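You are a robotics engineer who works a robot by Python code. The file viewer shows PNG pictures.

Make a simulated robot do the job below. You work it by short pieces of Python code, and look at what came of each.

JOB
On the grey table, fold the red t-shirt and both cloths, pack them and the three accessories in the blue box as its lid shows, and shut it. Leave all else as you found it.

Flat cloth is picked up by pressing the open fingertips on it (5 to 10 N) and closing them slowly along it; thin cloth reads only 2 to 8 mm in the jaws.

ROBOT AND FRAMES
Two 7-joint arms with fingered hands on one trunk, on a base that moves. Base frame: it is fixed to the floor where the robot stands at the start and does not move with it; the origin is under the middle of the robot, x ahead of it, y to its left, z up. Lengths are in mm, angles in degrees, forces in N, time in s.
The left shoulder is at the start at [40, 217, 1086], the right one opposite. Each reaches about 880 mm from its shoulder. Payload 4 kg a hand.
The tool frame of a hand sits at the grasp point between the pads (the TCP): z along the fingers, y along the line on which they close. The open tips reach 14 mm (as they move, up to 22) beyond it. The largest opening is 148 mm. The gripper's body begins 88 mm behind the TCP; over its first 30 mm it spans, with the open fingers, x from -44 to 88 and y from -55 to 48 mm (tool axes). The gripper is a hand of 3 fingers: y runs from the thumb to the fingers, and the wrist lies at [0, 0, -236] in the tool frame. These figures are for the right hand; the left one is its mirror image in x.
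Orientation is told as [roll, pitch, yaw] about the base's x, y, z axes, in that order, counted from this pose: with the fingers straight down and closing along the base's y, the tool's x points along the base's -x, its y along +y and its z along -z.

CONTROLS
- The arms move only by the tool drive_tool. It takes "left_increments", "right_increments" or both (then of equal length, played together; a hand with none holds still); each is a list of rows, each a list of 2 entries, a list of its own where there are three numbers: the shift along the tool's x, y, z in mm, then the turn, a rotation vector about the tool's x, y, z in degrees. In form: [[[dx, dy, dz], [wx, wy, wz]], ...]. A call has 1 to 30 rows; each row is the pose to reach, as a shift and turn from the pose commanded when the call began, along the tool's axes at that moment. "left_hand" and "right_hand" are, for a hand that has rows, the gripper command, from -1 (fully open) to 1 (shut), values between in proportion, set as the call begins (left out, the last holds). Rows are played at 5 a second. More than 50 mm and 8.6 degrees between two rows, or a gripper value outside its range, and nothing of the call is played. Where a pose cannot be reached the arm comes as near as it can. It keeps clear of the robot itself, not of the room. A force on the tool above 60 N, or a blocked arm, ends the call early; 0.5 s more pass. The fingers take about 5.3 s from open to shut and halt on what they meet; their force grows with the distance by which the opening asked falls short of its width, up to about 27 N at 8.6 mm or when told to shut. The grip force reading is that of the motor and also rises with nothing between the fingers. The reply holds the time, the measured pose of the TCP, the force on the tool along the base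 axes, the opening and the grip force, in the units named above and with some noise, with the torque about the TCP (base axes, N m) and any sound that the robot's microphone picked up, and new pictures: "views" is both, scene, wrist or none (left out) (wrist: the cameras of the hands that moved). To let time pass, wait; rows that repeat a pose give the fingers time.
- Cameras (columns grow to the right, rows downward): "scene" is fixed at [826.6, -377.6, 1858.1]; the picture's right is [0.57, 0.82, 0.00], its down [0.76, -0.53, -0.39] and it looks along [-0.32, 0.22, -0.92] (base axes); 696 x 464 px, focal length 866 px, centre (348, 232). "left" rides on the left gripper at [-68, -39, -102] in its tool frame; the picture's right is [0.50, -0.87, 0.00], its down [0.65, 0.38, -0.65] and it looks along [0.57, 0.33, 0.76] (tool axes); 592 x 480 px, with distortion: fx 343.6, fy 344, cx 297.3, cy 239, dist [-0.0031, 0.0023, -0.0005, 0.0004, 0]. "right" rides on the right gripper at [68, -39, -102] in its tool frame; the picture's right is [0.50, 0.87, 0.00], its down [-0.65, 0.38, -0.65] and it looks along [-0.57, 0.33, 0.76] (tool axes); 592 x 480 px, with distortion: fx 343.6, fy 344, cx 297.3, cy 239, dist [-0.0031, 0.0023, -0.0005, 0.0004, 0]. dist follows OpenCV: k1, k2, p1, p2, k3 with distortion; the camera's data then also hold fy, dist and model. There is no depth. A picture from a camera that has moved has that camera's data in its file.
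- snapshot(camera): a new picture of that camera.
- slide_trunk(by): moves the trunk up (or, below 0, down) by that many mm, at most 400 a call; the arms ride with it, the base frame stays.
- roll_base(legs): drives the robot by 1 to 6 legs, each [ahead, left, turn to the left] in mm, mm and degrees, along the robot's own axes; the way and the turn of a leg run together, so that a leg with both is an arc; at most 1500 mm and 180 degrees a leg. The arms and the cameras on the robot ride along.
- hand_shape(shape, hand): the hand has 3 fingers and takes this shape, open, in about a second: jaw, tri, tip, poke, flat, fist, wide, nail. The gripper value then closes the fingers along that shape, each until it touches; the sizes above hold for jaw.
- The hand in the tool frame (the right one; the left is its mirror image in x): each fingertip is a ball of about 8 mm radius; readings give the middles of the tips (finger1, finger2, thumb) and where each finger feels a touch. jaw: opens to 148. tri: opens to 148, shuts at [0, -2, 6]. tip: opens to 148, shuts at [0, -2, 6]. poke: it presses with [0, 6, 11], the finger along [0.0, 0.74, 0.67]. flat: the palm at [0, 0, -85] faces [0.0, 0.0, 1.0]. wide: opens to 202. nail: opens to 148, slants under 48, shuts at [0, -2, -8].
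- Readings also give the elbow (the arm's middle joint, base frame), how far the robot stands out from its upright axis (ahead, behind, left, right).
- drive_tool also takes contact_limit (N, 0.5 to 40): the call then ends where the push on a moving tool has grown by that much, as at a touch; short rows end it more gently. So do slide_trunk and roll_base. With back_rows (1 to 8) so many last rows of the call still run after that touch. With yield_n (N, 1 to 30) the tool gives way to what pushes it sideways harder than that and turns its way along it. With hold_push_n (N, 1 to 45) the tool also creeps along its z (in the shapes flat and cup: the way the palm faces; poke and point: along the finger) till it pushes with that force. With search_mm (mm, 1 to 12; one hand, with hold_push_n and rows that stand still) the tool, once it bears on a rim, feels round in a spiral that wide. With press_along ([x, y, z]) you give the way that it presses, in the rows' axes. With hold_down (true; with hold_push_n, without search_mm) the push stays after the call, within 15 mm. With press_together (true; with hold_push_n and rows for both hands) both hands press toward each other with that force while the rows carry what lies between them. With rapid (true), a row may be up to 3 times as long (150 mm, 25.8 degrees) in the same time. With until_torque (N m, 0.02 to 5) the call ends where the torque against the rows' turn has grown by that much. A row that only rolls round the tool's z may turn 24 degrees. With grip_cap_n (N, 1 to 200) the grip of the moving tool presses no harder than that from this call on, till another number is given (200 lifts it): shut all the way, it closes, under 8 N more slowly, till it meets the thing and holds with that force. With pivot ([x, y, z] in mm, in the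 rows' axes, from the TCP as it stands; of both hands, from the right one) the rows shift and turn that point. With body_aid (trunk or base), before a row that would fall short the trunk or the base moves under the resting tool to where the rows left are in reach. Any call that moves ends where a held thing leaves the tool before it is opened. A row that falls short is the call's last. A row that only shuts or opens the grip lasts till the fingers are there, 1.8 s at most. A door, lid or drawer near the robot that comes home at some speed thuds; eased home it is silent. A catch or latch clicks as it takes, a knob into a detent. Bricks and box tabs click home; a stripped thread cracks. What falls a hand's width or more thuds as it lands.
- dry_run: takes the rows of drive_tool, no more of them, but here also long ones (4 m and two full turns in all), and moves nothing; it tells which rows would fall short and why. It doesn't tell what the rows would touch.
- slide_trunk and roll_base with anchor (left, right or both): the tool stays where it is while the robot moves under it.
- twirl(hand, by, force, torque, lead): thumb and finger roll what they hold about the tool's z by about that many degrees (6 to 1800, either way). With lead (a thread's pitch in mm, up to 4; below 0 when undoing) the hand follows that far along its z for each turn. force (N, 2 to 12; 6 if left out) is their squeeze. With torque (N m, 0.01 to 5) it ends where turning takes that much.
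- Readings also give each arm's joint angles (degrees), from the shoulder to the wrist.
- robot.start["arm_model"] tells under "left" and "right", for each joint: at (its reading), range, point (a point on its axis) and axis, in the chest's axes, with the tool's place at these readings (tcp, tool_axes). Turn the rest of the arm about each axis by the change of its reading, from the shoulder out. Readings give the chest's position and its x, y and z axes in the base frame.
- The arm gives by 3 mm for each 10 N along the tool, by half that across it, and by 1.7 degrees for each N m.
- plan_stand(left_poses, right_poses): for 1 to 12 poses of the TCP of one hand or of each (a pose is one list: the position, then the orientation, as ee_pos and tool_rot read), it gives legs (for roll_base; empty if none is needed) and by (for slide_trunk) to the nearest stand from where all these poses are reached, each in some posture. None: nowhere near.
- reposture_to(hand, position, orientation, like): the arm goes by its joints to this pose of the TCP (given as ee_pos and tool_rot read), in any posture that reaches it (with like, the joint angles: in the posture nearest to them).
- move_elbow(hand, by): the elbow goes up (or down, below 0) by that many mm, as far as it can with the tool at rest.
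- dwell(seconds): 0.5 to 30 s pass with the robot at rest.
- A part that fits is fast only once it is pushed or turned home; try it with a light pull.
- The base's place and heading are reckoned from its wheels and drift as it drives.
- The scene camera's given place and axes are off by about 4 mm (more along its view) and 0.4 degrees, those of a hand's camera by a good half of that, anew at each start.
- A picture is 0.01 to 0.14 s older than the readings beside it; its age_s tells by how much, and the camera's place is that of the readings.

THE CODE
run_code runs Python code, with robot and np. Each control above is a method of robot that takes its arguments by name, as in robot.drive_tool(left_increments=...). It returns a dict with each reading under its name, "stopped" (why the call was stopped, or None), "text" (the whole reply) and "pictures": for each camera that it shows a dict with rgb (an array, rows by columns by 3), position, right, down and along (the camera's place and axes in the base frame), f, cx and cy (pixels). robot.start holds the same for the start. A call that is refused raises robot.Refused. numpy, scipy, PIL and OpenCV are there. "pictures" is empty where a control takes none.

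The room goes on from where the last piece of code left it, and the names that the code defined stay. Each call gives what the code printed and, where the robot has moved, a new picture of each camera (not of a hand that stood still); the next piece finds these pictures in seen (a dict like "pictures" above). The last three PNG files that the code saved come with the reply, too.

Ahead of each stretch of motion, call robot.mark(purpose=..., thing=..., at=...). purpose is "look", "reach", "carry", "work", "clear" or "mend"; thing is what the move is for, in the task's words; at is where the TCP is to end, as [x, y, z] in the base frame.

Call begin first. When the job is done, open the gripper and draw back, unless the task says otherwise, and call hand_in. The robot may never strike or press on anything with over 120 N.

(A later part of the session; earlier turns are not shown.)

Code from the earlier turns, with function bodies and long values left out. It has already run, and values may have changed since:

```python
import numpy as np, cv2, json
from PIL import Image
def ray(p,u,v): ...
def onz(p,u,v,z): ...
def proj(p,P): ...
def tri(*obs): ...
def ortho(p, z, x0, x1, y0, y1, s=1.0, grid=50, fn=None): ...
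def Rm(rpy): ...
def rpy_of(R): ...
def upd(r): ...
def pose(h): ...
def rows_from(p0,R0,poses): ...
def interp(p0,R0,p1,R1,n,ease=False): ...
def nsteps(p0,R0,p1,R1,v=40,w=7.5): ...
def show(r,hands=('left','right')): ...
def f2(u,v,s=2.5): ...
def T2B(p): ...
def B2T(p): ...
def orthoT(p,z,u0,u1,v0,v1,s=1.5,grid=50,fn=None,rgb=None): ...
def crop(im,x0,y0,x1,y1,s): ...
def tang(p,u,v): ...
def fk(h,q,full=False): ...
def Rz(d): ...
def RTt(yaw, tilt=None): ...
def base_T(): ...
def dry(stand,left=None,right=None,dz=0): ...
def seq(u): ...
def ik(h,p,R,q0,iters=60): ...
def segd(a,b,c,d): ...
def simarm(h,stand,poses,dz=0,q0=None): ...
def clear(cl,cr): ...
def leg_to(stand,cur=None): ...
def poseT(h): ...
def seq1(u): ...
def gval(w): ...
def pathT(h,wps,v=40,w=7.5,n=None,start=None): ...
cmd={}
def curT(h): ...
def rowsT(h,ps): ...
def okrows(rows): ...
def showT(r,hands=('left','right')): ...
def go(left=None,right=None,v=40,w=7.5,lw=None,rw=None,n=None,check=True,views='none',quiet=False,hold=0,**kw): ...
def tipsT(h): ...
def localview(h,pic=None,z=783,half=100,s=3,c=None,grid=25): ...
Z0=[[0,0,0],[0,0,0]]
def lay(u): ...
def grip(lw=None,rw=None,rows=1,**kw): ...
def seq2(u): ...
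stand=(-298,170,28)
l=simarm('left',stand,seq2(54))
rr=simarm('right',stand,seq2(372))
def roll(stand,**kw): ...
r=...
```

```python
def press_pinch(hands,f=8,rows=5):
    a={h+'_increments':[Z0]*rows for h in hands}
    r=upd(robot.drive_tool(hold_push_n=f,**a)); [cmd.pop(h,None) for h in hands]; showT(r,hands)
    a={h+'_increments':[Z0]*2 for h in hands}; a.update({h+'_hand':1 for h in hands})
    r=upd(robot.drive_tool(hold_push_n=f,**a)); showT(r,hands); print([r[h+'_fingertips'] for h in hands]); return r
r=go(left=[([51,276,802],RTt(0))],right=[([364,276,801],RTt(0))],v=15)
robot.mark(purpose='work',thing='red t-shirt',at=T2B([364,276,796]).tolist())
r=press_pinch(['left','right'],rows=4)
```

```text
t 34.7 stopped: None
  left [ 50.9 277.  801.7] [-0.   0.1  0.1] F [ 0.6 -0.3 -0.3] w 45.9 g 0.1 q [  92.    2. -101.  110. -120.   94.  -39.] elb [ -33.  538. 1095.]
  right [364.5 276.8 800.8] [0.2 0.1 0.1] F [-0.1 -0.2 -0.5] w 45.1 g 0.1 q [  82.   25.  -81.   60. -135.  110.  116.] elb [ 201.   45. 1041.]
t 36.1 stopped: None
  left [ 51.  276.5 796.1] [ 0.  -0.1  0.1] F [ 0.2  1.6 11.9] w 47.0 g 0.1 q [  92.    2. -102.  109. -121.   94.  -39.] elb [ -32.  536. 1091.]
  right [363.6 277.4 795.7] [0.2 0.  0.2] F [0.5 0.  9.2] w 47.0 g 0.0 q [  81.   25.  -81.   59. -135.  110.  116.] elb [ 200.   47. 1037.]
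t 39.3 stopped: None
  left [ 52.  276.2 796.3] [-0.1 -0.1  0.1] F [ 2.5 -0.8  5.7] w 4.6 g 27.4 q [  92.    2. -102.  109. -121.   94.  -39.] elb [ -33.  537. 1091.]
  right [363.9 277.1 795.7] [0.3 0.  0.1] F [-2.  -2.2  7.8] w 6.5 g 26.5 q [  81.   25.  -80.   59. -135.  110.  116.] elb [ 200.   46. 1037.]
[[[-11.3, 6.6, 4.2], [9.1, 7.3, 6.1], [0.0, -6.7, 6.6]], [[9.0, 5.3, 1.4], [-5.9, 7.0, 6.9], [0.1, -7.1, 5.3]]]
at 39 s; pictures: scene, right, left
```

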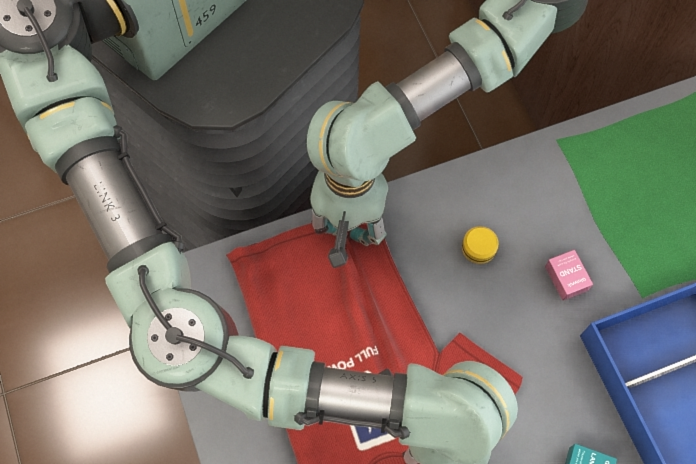

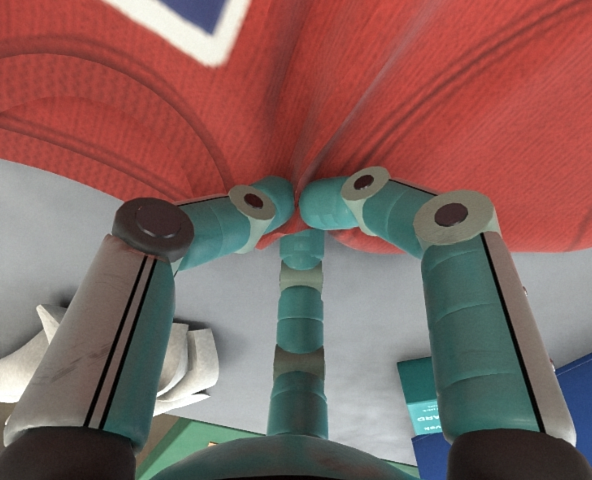

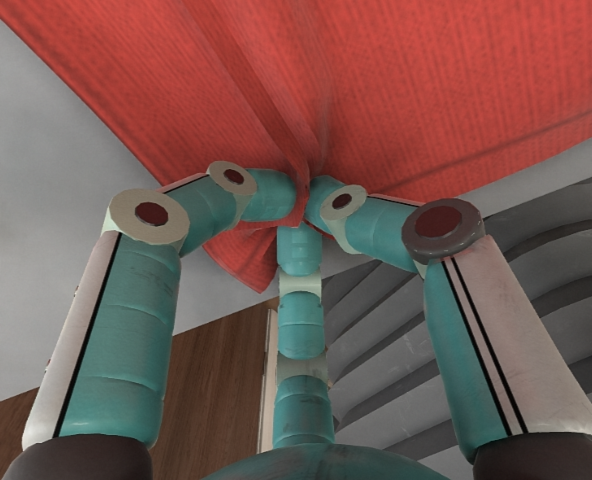

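```python
print('first fold now',B2T(onz(seen['scene'],268,360,787)),B2T(onz(seen['scene'],245,300,787)))
robot.mark(purpose='work',thing='red t-shirt',at=T2B([360,120,960]).tolist())
r=go(left=[([56,262,845],RTt(0,[-3,0,0]))],right=[([360,262,845],RTt(0,[-3,0,0]))],v=18,views='both')
```

```text
first fold now [182.  116.2 787. ] [ 95.9 114.3 787. ]
t 40.9 stopped: None
  left [ 55.2 262.8 841.4] [-2.8  0.  -0.2] F [ 1.7  0.2 -1.1] w 4.6 g 27.5 q [  95.    2.  -97.  109. -116.   95.  -40.] elb [ -33.  537. 1116.]
  right [360.2 262.2 841.1] [-3.4  0.  -0.1] F [-0.8  0.  -0.5] w 6.2 g 27.0 q [  87.   26.  -85.   62. -135.  117.  114.] elb [ 204.   39. 1071.]
at 41 s; pictures: scene, right, left
```

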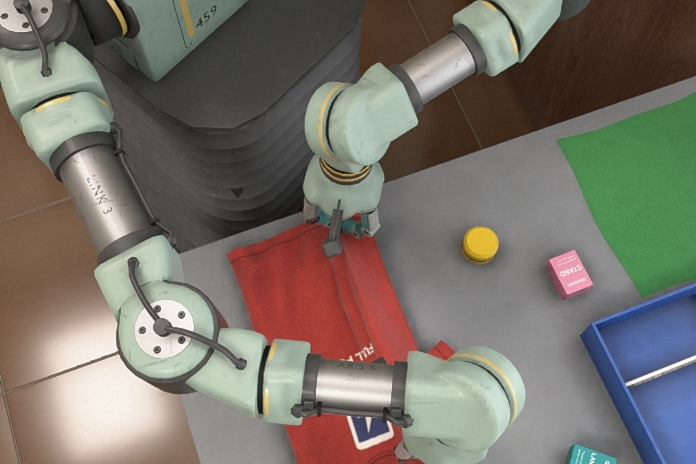

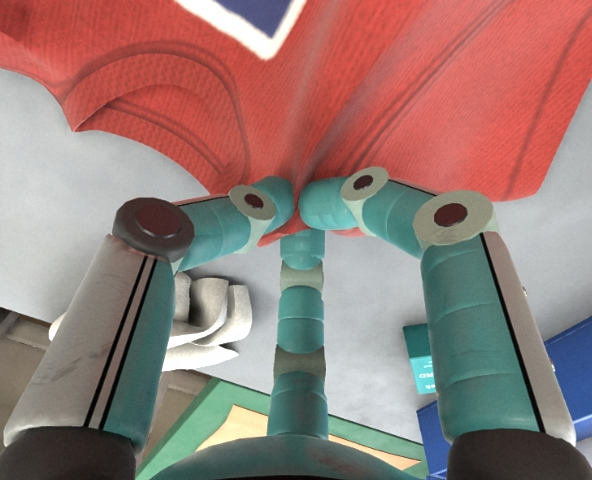

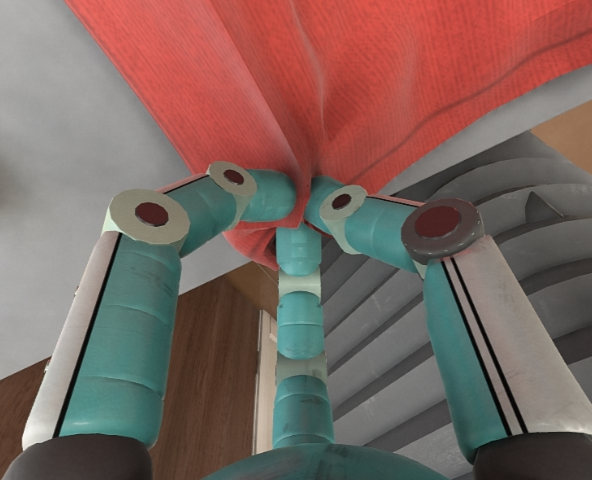

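```python
def up(u): return [([u,238,885],RTt(0,[-7,0,0])),([u,190,932],RTt(0,[-12,0,0])),([u,122,960],RTt(0,[-18,0,0]))]
r=go(left=up(56),right=up(360),v=17,views='both')
Image.fromarray(crop(r['pictures']['scene']['rgb'],180,170,480,464,3.5)).save('a.png')
```

```text
t 44.0 stopped: None
  left [ 55.1 122.2 956.1] [-17.9   0.1  -0.1] F [ 2.1 -0.7 -1.4] w 4.6 g 26.5 q [  98.  -10.  -80.  100. -107.   95.  -35.] elb [ -11.  464. 1143.]
  right [359.7 122.3 956.4] [-18.2   0.   -0.1] F [-0.5  0.9  0.1] w 6.2 g 26.6 q [ 107.   37. -104.   72. -136.  136.   99.] elb [ 195.  -34. 1171.]
at 44 s; pictures: scene, right, left, a.png
```

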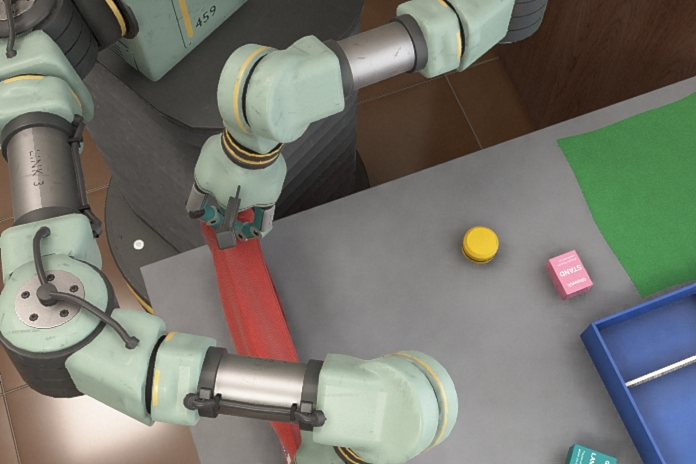

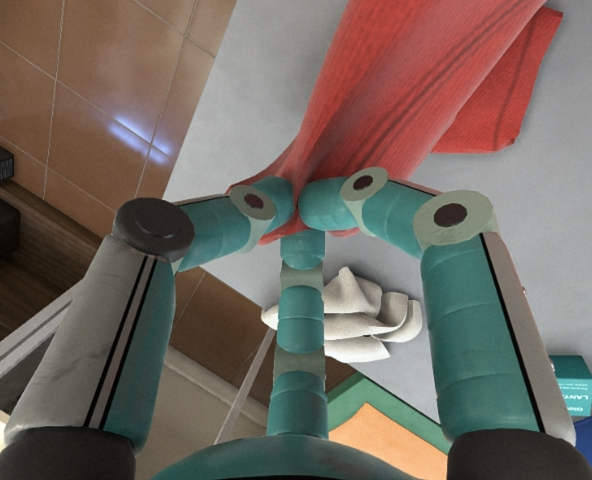

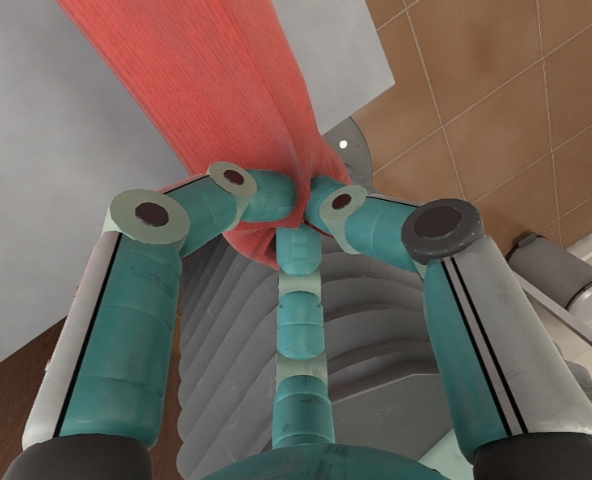

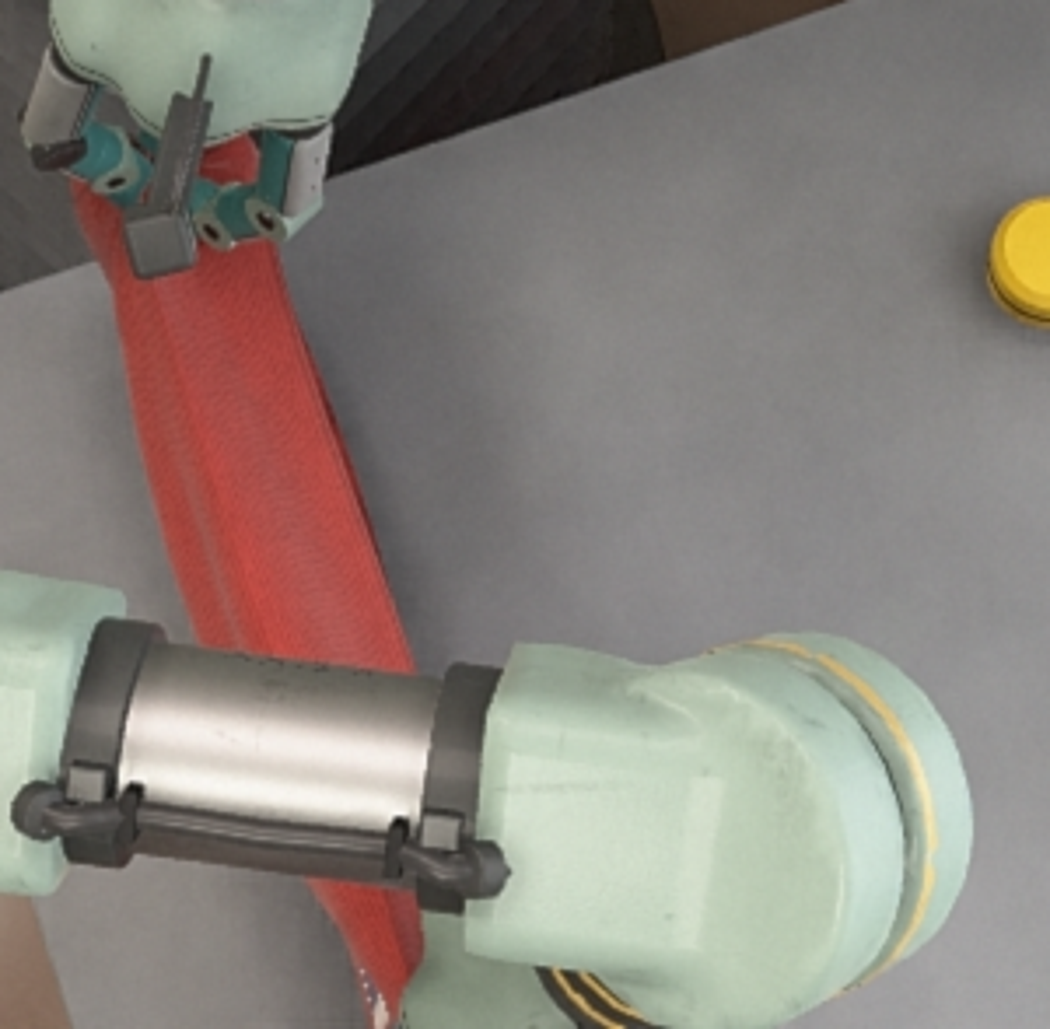

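```python
S5,R5,L5=seen['scene'],seen['right'],seen['left']
print('sleeve1',B2T(onz(R5,563,13,783)),B2T(onz(R5,515,143,783)),B2T(onz(R5,432,153,783)))
for uv in [(260,243),(277,290),(298,360),(300,440)]:
    print(uv,[B2T(onz(S5,*uv,z)) for z in (885,900,915)])
for uv in [(55,0),(120,85),(185,162)]:
    print('L',uv,[B2T(onz(L5,*uv,z)) for z in (885,900,915)])
for uv in [(545,3),(470,95),(420,165)]:
    print('R',uv,[B2T(onz(R5,*uv,z)) for z in (860,885,900,915)])
Image.fromarray(crop(R5['rgb'],210,0,592,270,3.5)).save('a.png')
```

```text
sleeve1 [239.4 188.  783. ] [308.1 226.7 783. ] [346.9 185.9 783. ]
(260, 243) [array([ 68.2, 154. , 885. ]), array([ 74.5, 153.4, 900. ]), array([ 80.8, 152.7, 915. ])]
(277, 290) [array([132.5, 153.4, 885. ]), array([137.7, 152.8, 900. ]), array([143. , 152.1, 915. ])]
(298, 360) [array([221.2, 148. , 885. ]), array([225.1, 147.4, 900. ]), array([229. , 146.8, 915. ])]
(300, 440) [array([307.2, 119.4, 885. ]), array([309.8, 119.3, 900. ]), array([312.4, 119.1, 915. ])]
L (55, 0) [array([154.3, 151.6, 885. ]), array([151.7, 148.6, 900. ]), array([149. , 145.6, 915. ])]
L (120, 85) [array([120.2, 154.2, 885. ]), array([120.4, 151. , 900. ]), array([120.6, 147.8, 915. ])]
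L (185, 162) [array([ 77.4, 155.1, 885. ]), array([ 81.2, 151.8, 900. ]), array([ 85. , 148.5, 915. ])]
R (545, 3) [array([254.6, 159.7, 860. ]), array([259.1, 154.5, 885. ]), array([261.8, 151.5, 900. ]), array([264.5, 148.4, 915. ])]
R (470, 95) [array([298.6, 161.6, 860. ]), array([297.7, 156.2, 885. ]), array([297.2, 153. , 900. ]), array([296.7, 149.8, 915. ])]
R (420, 165) [array([341. , 166.7, 860. ]), array([335. , 160.7, 885. ]), array([331.3, 157.1, 900. ]), array([327.7, 153.5, 915. ])]
at 44 s; pictures: a.png
```

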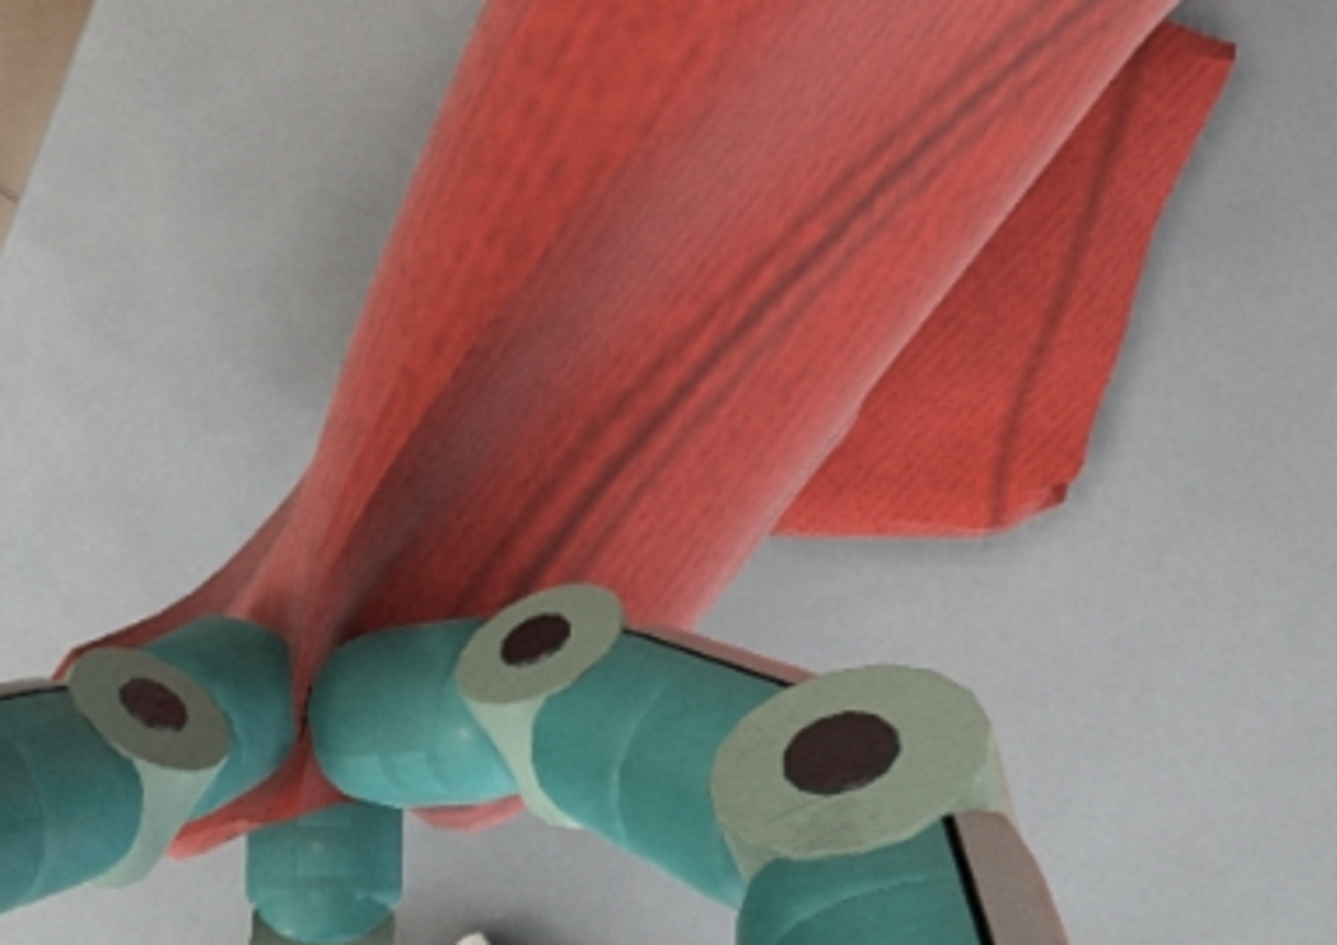

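```python
for uv in [(213,258),(217,290),(235,350),(272,428),(290,455)]:
    print(uv,[B2T(onz(S5,*uv,z)) for z in (790,850,900)])
for uv in [(349,0),(320,75),(299,133),(275,165),(228,188)]:
    print('R',uv,[B2T(onz(R5,*uv,z)) for z in (790,850,900)])
for uv in [(272,0),(300,70),(320,135),(350,170)]:
    print('L',uv,[B2T(onz(L5,*uv,z)) for z in (790,850,900)])
print(B2T(R5['position']),B2T(L5['position']),B2T(S5['position']))
```

```text
(213, 258) [array([ 26.4,  93.3, 790. ]), array([ 51.6,  94.3, 850. ]), array([ 72.6,  95.2, 900. ])]
(217, 290) [array([ 70.9,  84.6, 790. ]), array([ 93.6,  86.2, 850. ]), array([112.5,  87.4, 900. ])]
(235, 350) [array([155.6,  81.5, 790. ]), array([173.5,  83.2, 850. ]), array([188.5,  84.6, 900. ])]
(272, 428) [array([264.9,  93.1, 790. ]), array([276.7,  94.2, 850. ]), array([286.5,  95. , 900. ])]
(290, 455) [array([303.2, 102.8, 790. ]), array([312.9, 103.3, 850. ]), array([320.9, 103.7, 900. ])]
R (349, 0) [array([299.5,  73.1, 790. ]), array([297.8,  82.7, 850. ]), array([296.3,  90.7, 900. ])]
R (320, 75) [array([347.8,  81.4, 790. ]), array([335.6,  89.1, 850. ]), array([325.4,  95.6, 900. ])]
R (299, 133) [array([393.5,  90.2, 790. ]), array([371.3,  96.1, 850. ]), array([352.8, 101. , 900. ])]
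R (275, 165) [array([429.9,  86.8, 790. ]), array([399.8,  93.4, 850. ]), array([374.7,  98.9, 900. ])]
R (228, 188) [array([478.3,  59.6, 790. ]), array([437.6,  72.1, 850. ]), array([403.8,  82.6, 900. ])]
L (272, 0) [array([105.1,  58.3, 790. ]), array([108.9,  70.9, 850. ]), array([112.1,  81.4, 900. ])]
L (300, 70) [array([ 58.2,  63.7, 790. ]), array([ 72.3,  75.1, 850. ]), array([ 84.1,  84.6, 900. ])]
L (320, 135) [array([  6.9,  74.3, 790. ]), array([ 32.2,  83.4, 850. ]), array([ 53.3,  90.9, 900. ])]
L (350, 170) [array([-37.3,  66.1, 790. ]), array([ -2.3,  77. , 850. ]), array([ 26.8,  86. , 900. ])]
[ 291.5  117.2 1065.9] [ 122.7  115.8 1064.4] [ 475.3  111.6 1858.1]
at 44 s; pictures: none, as the robot has not moved
```

```python
def up2(u): return [([u,82,950],RTt(0,[-27,0,0]))]
r=go(left=up2(56),right=up2(360),v=15,w=4,views='both')
R5=r['pictures']['right']
Image.fromarray(orthoT(R5,783,150,450,0,350,3,25)).save('a.png')
```

```text
t 46.4 stopped: None
  left [ 56.   82.7 950.3] [-27.1   0.   -0.1] F [ 1.4 -1.9 -2.4] w 4.6 g 27.1 q [  92.  -12.  -78.  100. -110.   89.  -32.] elb [  -6.  457. 1105.]
  right [359.6  82.5 947.3] [-27.5  -0.1  -0.1] F [-0.2  0.5  0.4] w 6.2 g 26.7 q [ 110.   37. -114.   74. -137.  137.   98.] elb [ 192.  -37. 1182.]
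at 46 s; pictures: scene, right, left, a.png
```

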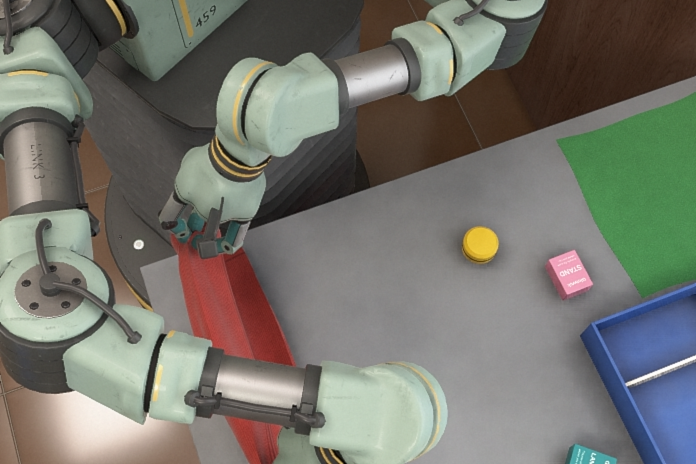

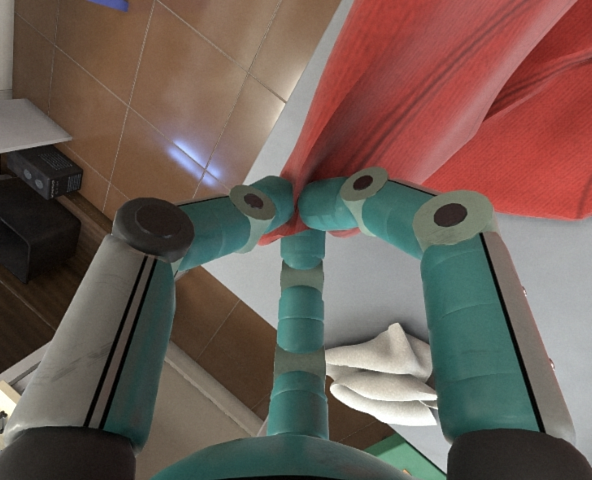

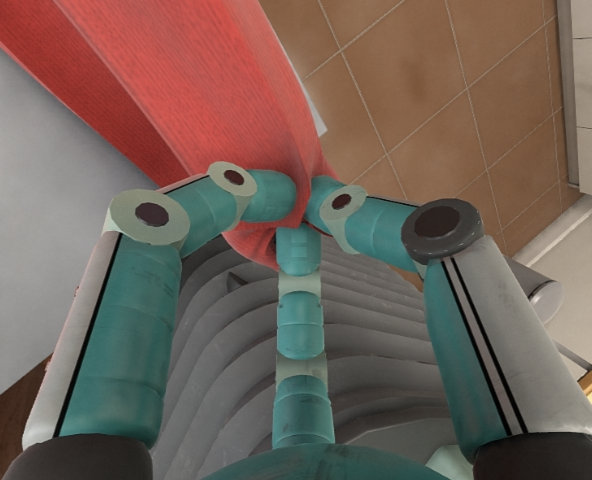

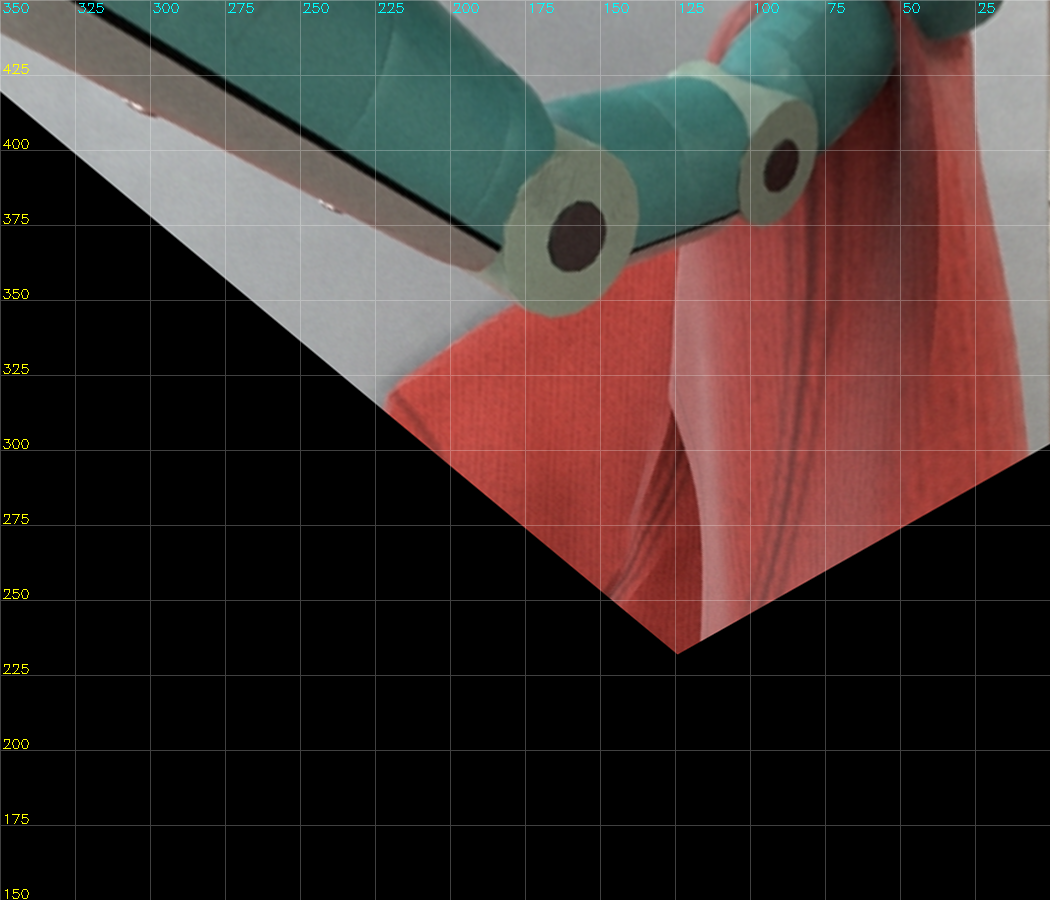

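```python
def lay2(u): return [([u,125,913],RTt(0,[-26,0,0])),([u,160,864],RTt(0,[-25,0,0])),([u,186,840],RTt(0,[-23,0,0])),([u,225,818],RTt(0,[-17,0,0])),([u,244,807],RTt(0,[-12,0,0]))]
robot.mark(purpose='work',thing='red t-shirt',at=T2B([360,244,807]).tolist())
r=go(left=lay2(56),right=lay2(360),v=14,views='both')
orthoT(r['pictures']['scene'],787,-30,450,-30,450,2,fn='a.png');
```

```text
t 51.0 stopped: None
  left [ 55.9 245.  807.7] [-12.1   0.1   0.1] F [ 1.2 -0.8 -1.5] w 4.6 g 27.8 q [  87.    5.  -96.  109. -118.   87.  -39.] elb [ -42.  555. 1067.]
  right [360.  244.4 803. ] [-12.4  -0.1  -0.3] F [0.  0.3 0.2] w 6.2 g 27.5 q [  87.   23.  -94.   57. -134.  116.  114.] elb [ 201.   62. 1067.]
at 51 s; pictures: scene, right, left, a.png
```

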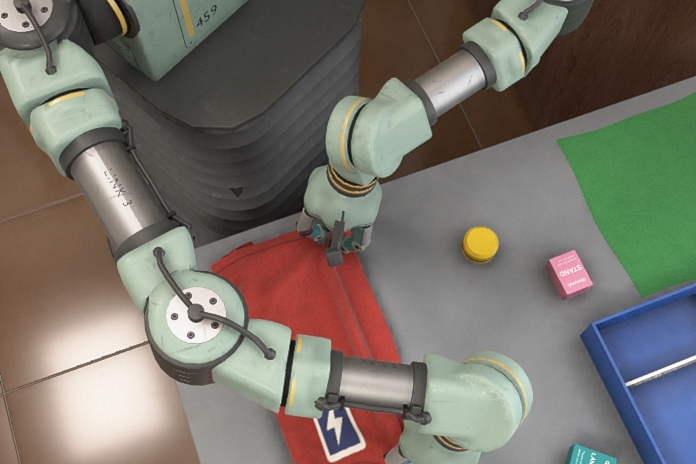

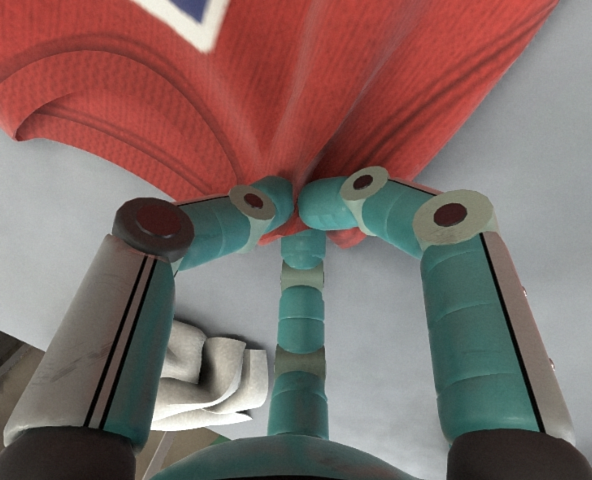

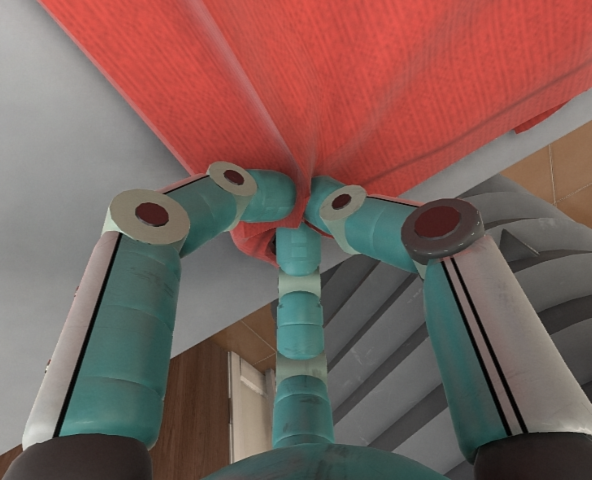

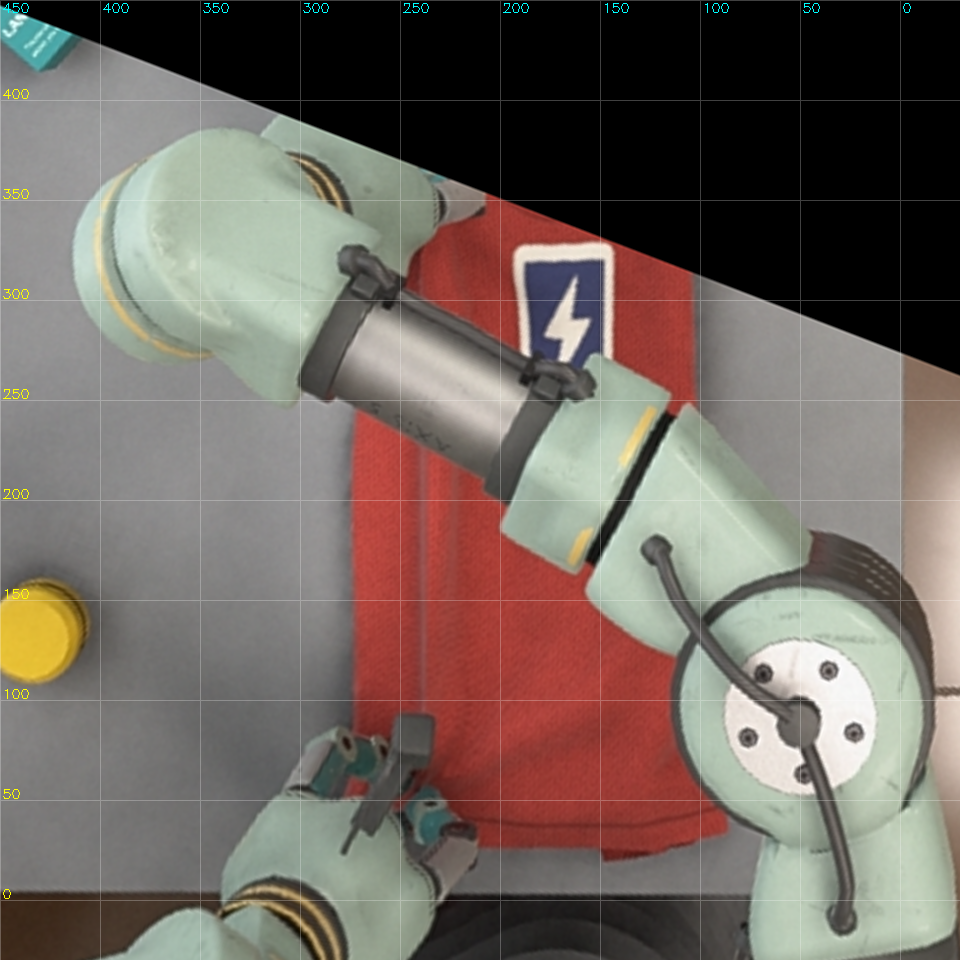

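```python
S6,R6,L6=seen['scene'],seen['right'],seen['left']
Image.fromarray(np.hstack([crop(L6['rgb'],20,0,330,290,2.6),crop(R6['rgb'],280,0,592,290,2.6)])).save('a.png')
Image.fromarray(crop(S6['rgb'],290,210,440,380,6)).save('b.png')
for uv in [(40,0),(110,85),(190,174)]:
    print('L',uv,[B2T(onz(L6,*uv,z)) for z in (782,795,810)])
for uv in [(560,0),(500,80),(415,178)]:
    print('R',uv,[B2T(onz(R6,*uv,z)) for z in (782,795,810)])
for uv in [(360,255),(375,295),(401,360)]:
    print('S',uv,[B2T(onz(S6,*uv,z)) for z in (782,795,810)])
```

```text
L (40, 0) [array([149.5, 272. , 782. ]), array([147. , 267.6, 795. ]), array([144.1, 262.6, 810. ])]
L (110, 85) [array([123.3, 273.2, 782. ]), array([123.3, 268.7, 795. ]), array([123.4, 263.6, 810. ])]
L (190, 174) [array([ 84. , 272.8, 782. ]), array([ 87.9, 268.4, 795. ]), array([ 92.4, 263.3, 810. ])]
R (560, 0) [array([265.7, 272. , 782. ]), array([268.3, 267.6, 795. ]), array([271.3, 262.5, 810. ])]
R (500, 80) [array([288.3, 274.7, 782. ]), array([288.6, 270. , 795. ]), array([289. , 264.6, 810. ])]
R (415, 178) [array([328.8, 275.7, 782. ]), array([325., 271., 795.]), array([320.7, 265.4, 810. ])]
S (360, 255) [array([ 89.4, 277.4, 782. ]), array([ 94.1, 275.4, 795. ]), array([ 99.5, 273.1, 810. ])]
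S (375, 295) [array([148.8, 275.2, 782. ]), array([152.7, 273.3, 795. ]), array([157.3, 271. , 810. ])]
S (401, 360) [array([241.3, 273.8, 782. ]), array([244.2, 271.9, 795. ]), array([247.4, 269.6, 810. ])]
at 51 s; pictures: a.png, b.png
```

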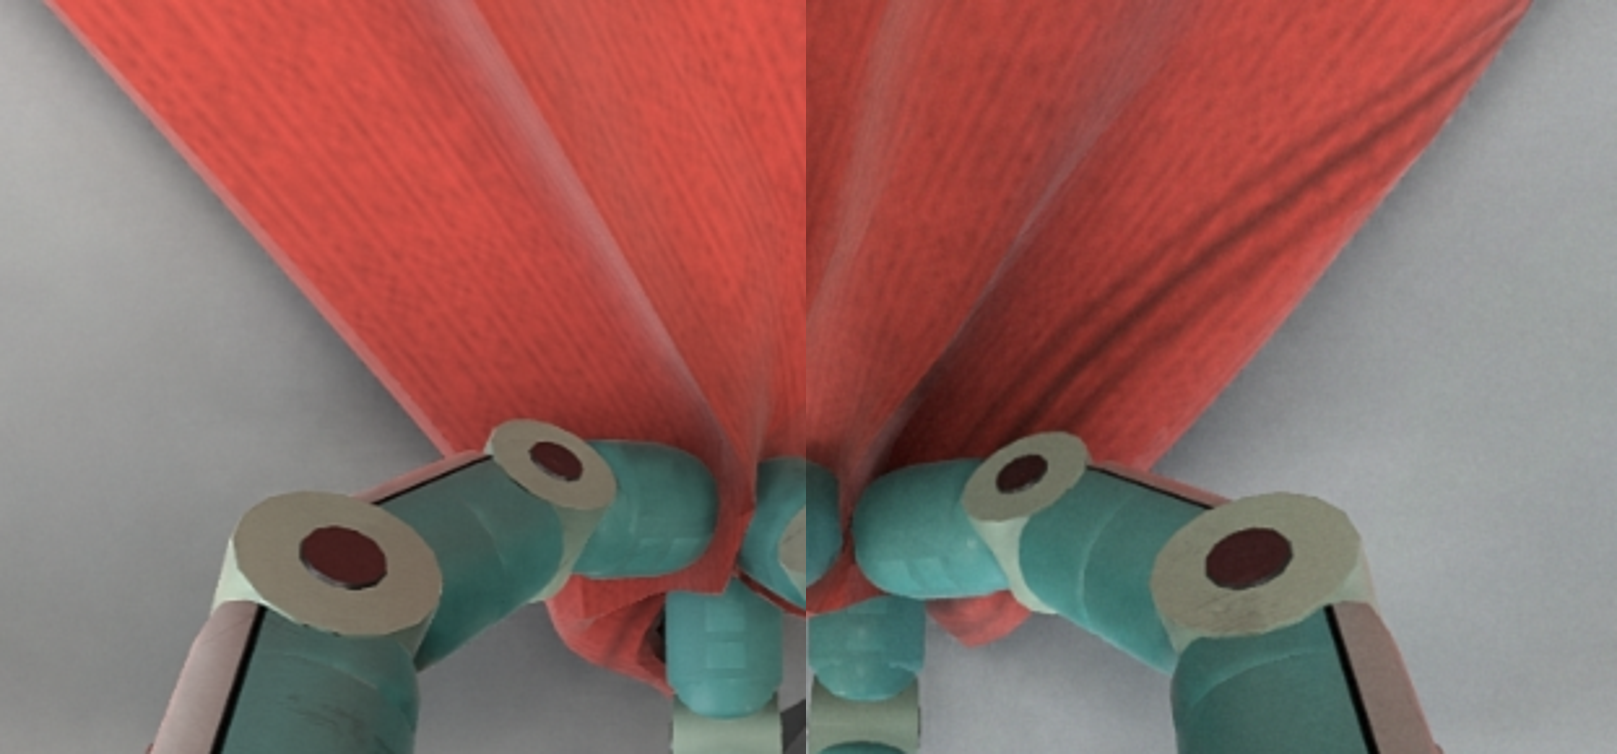

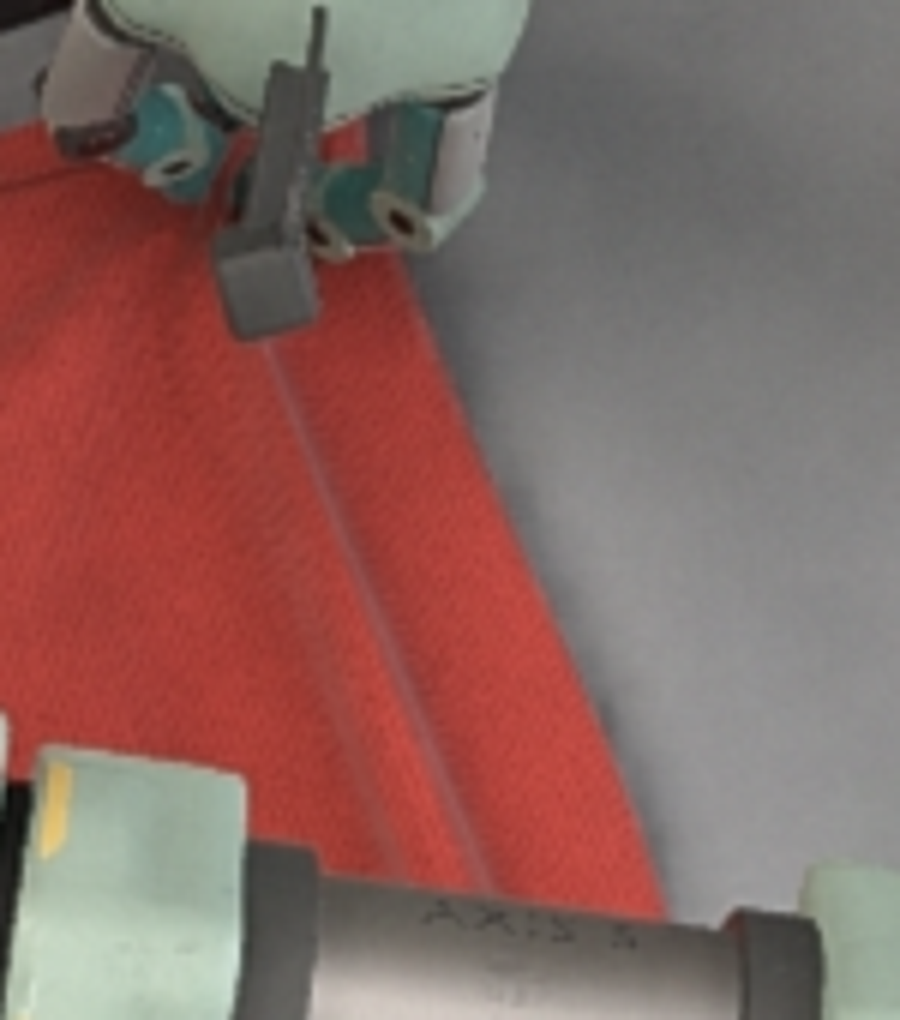

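```python
def dr(u): return [([u,258,816],RTt(0,[-14,0,0])),([u,285,818],RTt(0,[-14,0,0]))]
robot.mark(purpose='work',thing='red t-shirt',at=T2B([360,285,818]).tolist())
r=go(left=dr(56),right=dr(360),v=10,views='both')
P=r['pictures']
a=orthoT(P['scene'],787,-30,450,30,400,2,25)
b=orthoT(P['left'],785,-30,450,30,400,2,25);c=orthoT(P['right'],785,-30,450,30,400,2,25);b[:480]=c[:480]
Image.fromarray(np.hstack([a,b])).save('a.png')
```

```text
t 53.0 stopped: None
  left [ 55.7 285.1 818.5] [-14.2  -0.1   0.1] F [ 0.5 -1.4 -1.6] w 4.6 g 27.3 q [  87.   12.  -94.  112. -115.   87.  -45.] elb [ -66.  594. 1068.]
  right [360.4 284.9 818.2] [-13.9  -0.1   0.2] F [-1.  -0.4  0.2] w 6.2 g 27.3 q [  89.   14.  -97.   45. -133.  118.  109.] elb [ 187.  118. 1077.]
at 53 s; pictures: scene, right, left, a.png
```

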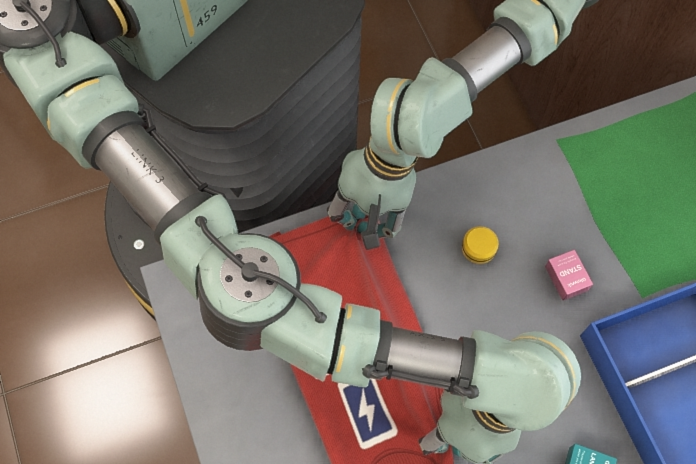

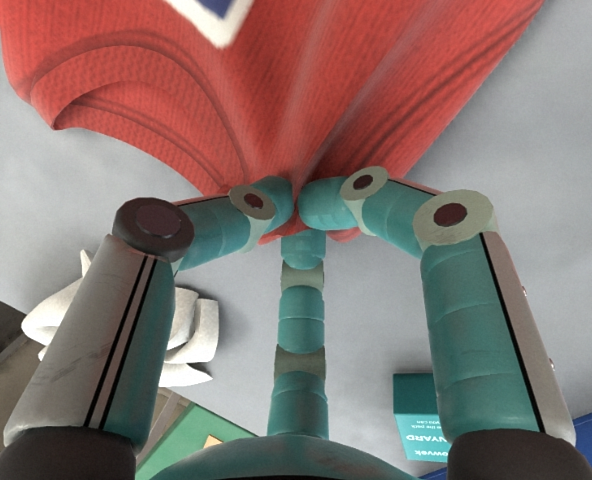

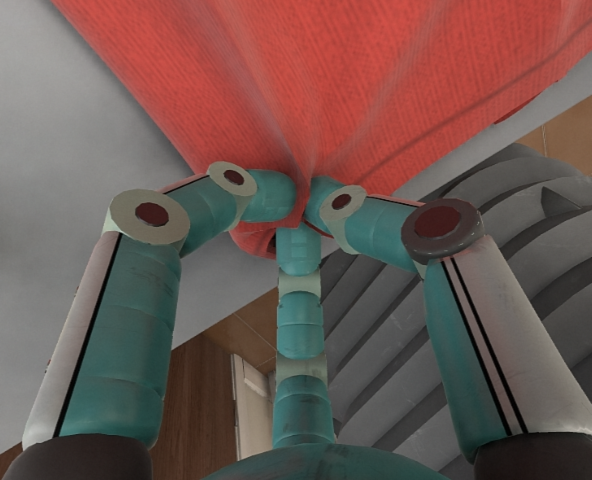

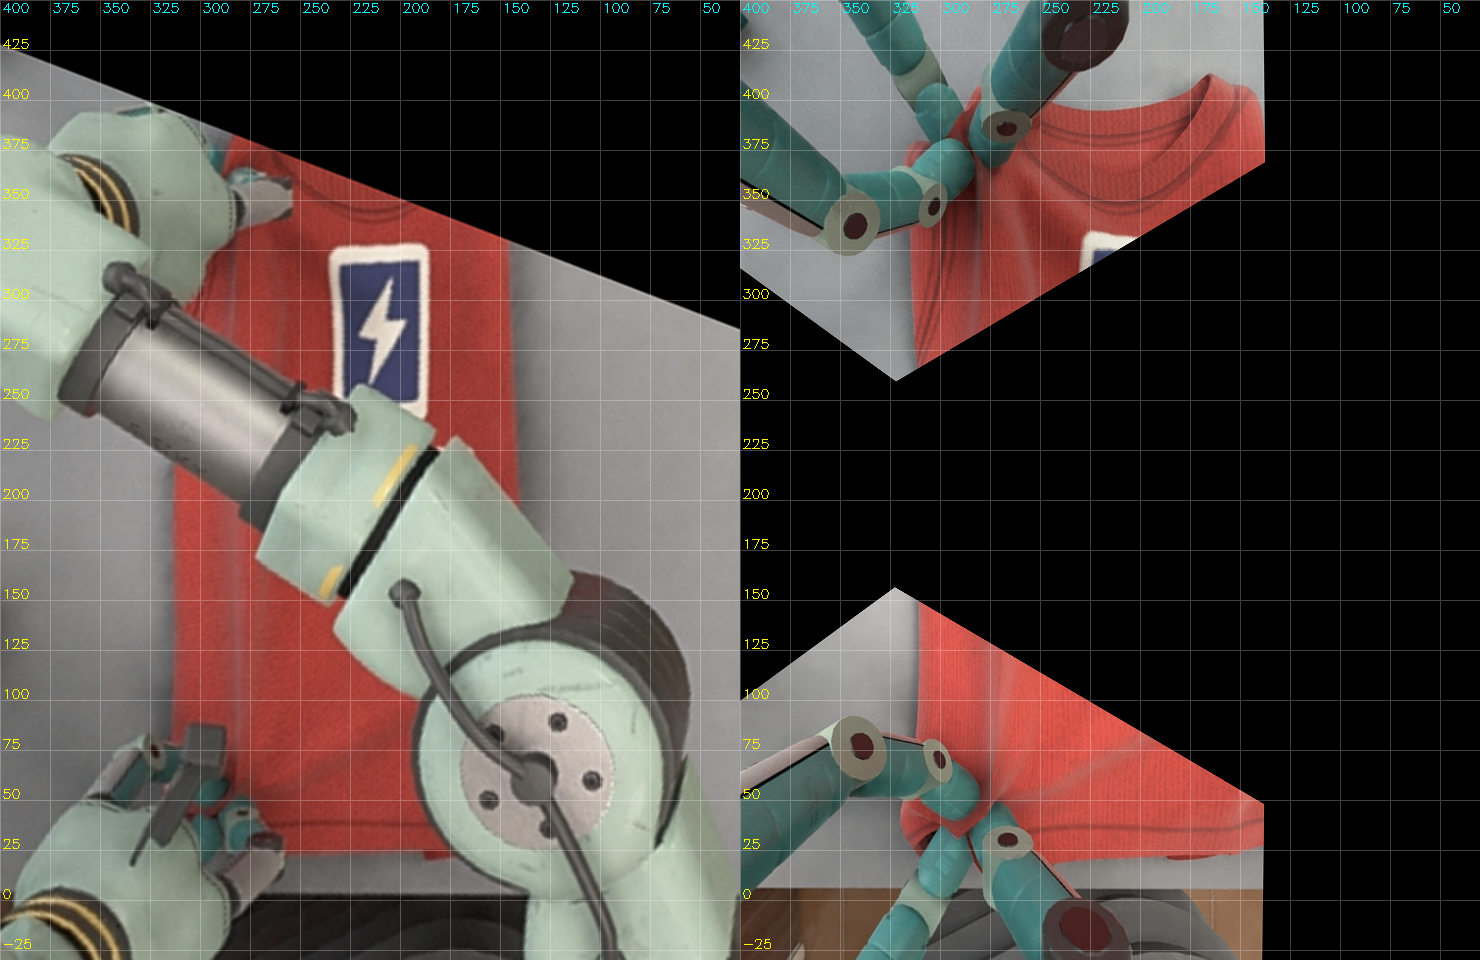

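```python
stand=(-298,285,28)
def sq(u): return [([u,285,818],RTt(0,[-14,0,0])),([u,225,868],RTt(0,[-62,0,0])),([u,235,830],RTt(0,[-55,0,0])),([u,265,812],RTt(0,[-35,0,0])),([u,290,805],RTt(0,[-15,0,0]))]
print(dry(stand,left=sq(56),right=sq(360)))
l=simarm('left',stand,sq(56));rr=simarm('right',stand,sq(360))
print('clear',[int(clear(a[2],b[2])) for a,b in zip(l,rr)],'Lq',[a[0].round() for a in l],'Rq',[a[0].round() for a in rr],'err',[int(a[1]) for a in l],[int(a[1]) for a in rr],[a[2][1].round() for a in l])
```

```text
every row is in reach
clear [231, 205, 223, 242, 236] Lq [array([  86.,   -5.,  -94.,  104., -119.,   88.,  -35.]), array([  58.,    7.,  -74.,  107., -105.,   63.,  -49.]), array([  60.,    7.,  -78.,  106., -109.,   64.,  -48.]), array([  72.,    4.,  -86.,  107., -117.,   75.,  -39.]), array([  83.,   -4.,  -94.,  104., -120.,   87.,  -35.])] Rq [array([  89.,   34.,  -96.,   68., -134.,  118.,  113.]), array([  94.,    9., -141.,   45., -142.,  145.,   85.]), array([  91.,   12., -132.,   45., -142.,  140.,   92.]), array([  91.,   22., -113.,   56., -139.,  129.,  104.]), array([  87.,   32.,  -96.,   67., -135.,  117.,  113.])] err [0, 0, 0, 0, 0] [0, 0, 0, 0, 0] [array([ -15.,  612., 1059.]), array([-90., 659., 903.]), array([-87., 662., 910.]), array([-51., 657., 978.]), array([ -19.,  620., 1046.])]
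at 56 s; pictures: scene
```

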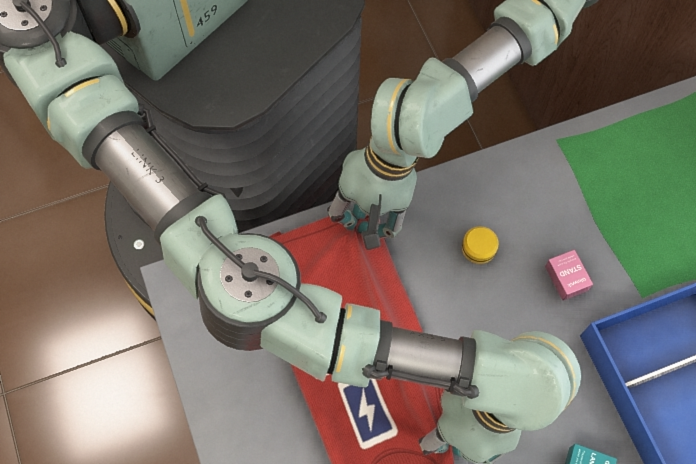

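```python
robot.mark(purpose='mend',thing='red t-shirt',at=T2B([360,228,868]).tolist())
roll(stand,anchor='both')
def lf(u): return [([u,265,848],RTt(0,[-35,0,0])),([u,228,868],RTt(0,[-62,0,0]))]
r=go(left=lf(56),right=lf(360),v=15,w=5,views='both')
P=r['pictures']
Image.fromarray(crop(P['scene']['rgb'],220,170,560,464,3.5)).save('a.png')
```

```text
t 59.7 stopped: None
  left [ 55.4 286.8 818. ] [-14.2  -0.1   0.1] F [ 1.4 -1.3 -1.3] w 4.6 g 26.7 q [  86.   -4.  -94.  106. -119.   88.  -34.] elb [ -18.  615. 1062.]
  right [359.3 286.7 818. ] [-13.8  -0.1   0.2] F [0.1 1.2 0. ] w 6.2 g 26.9 q [  90.   34.  -96.   71. -134.  118.  115.] elb [ 207.  106. 1081.]
base [-294.1  286.    28. ]
t 62.4 stopped: None
  left [ 56.3 228.4 867.9] [-61.9  -0.1  -0. ] F [ 2.7 -2.8 -4.6] w 4.6 g 27.1 q [  59.    8.  -74.  108. -105.   62.  -48.] elb [-91. 663. 907.]
  right [360.5 229.1 868.7] [-62.    0.2   0. ] F [0.9 1.3 1.6] w 6.5 g 27.3 q [  96.    9. -142.   46. -141.  145.   86.] elb [ 180.  253. 1101.]
at 62 s; pictures: scene, right, left, a.png
```

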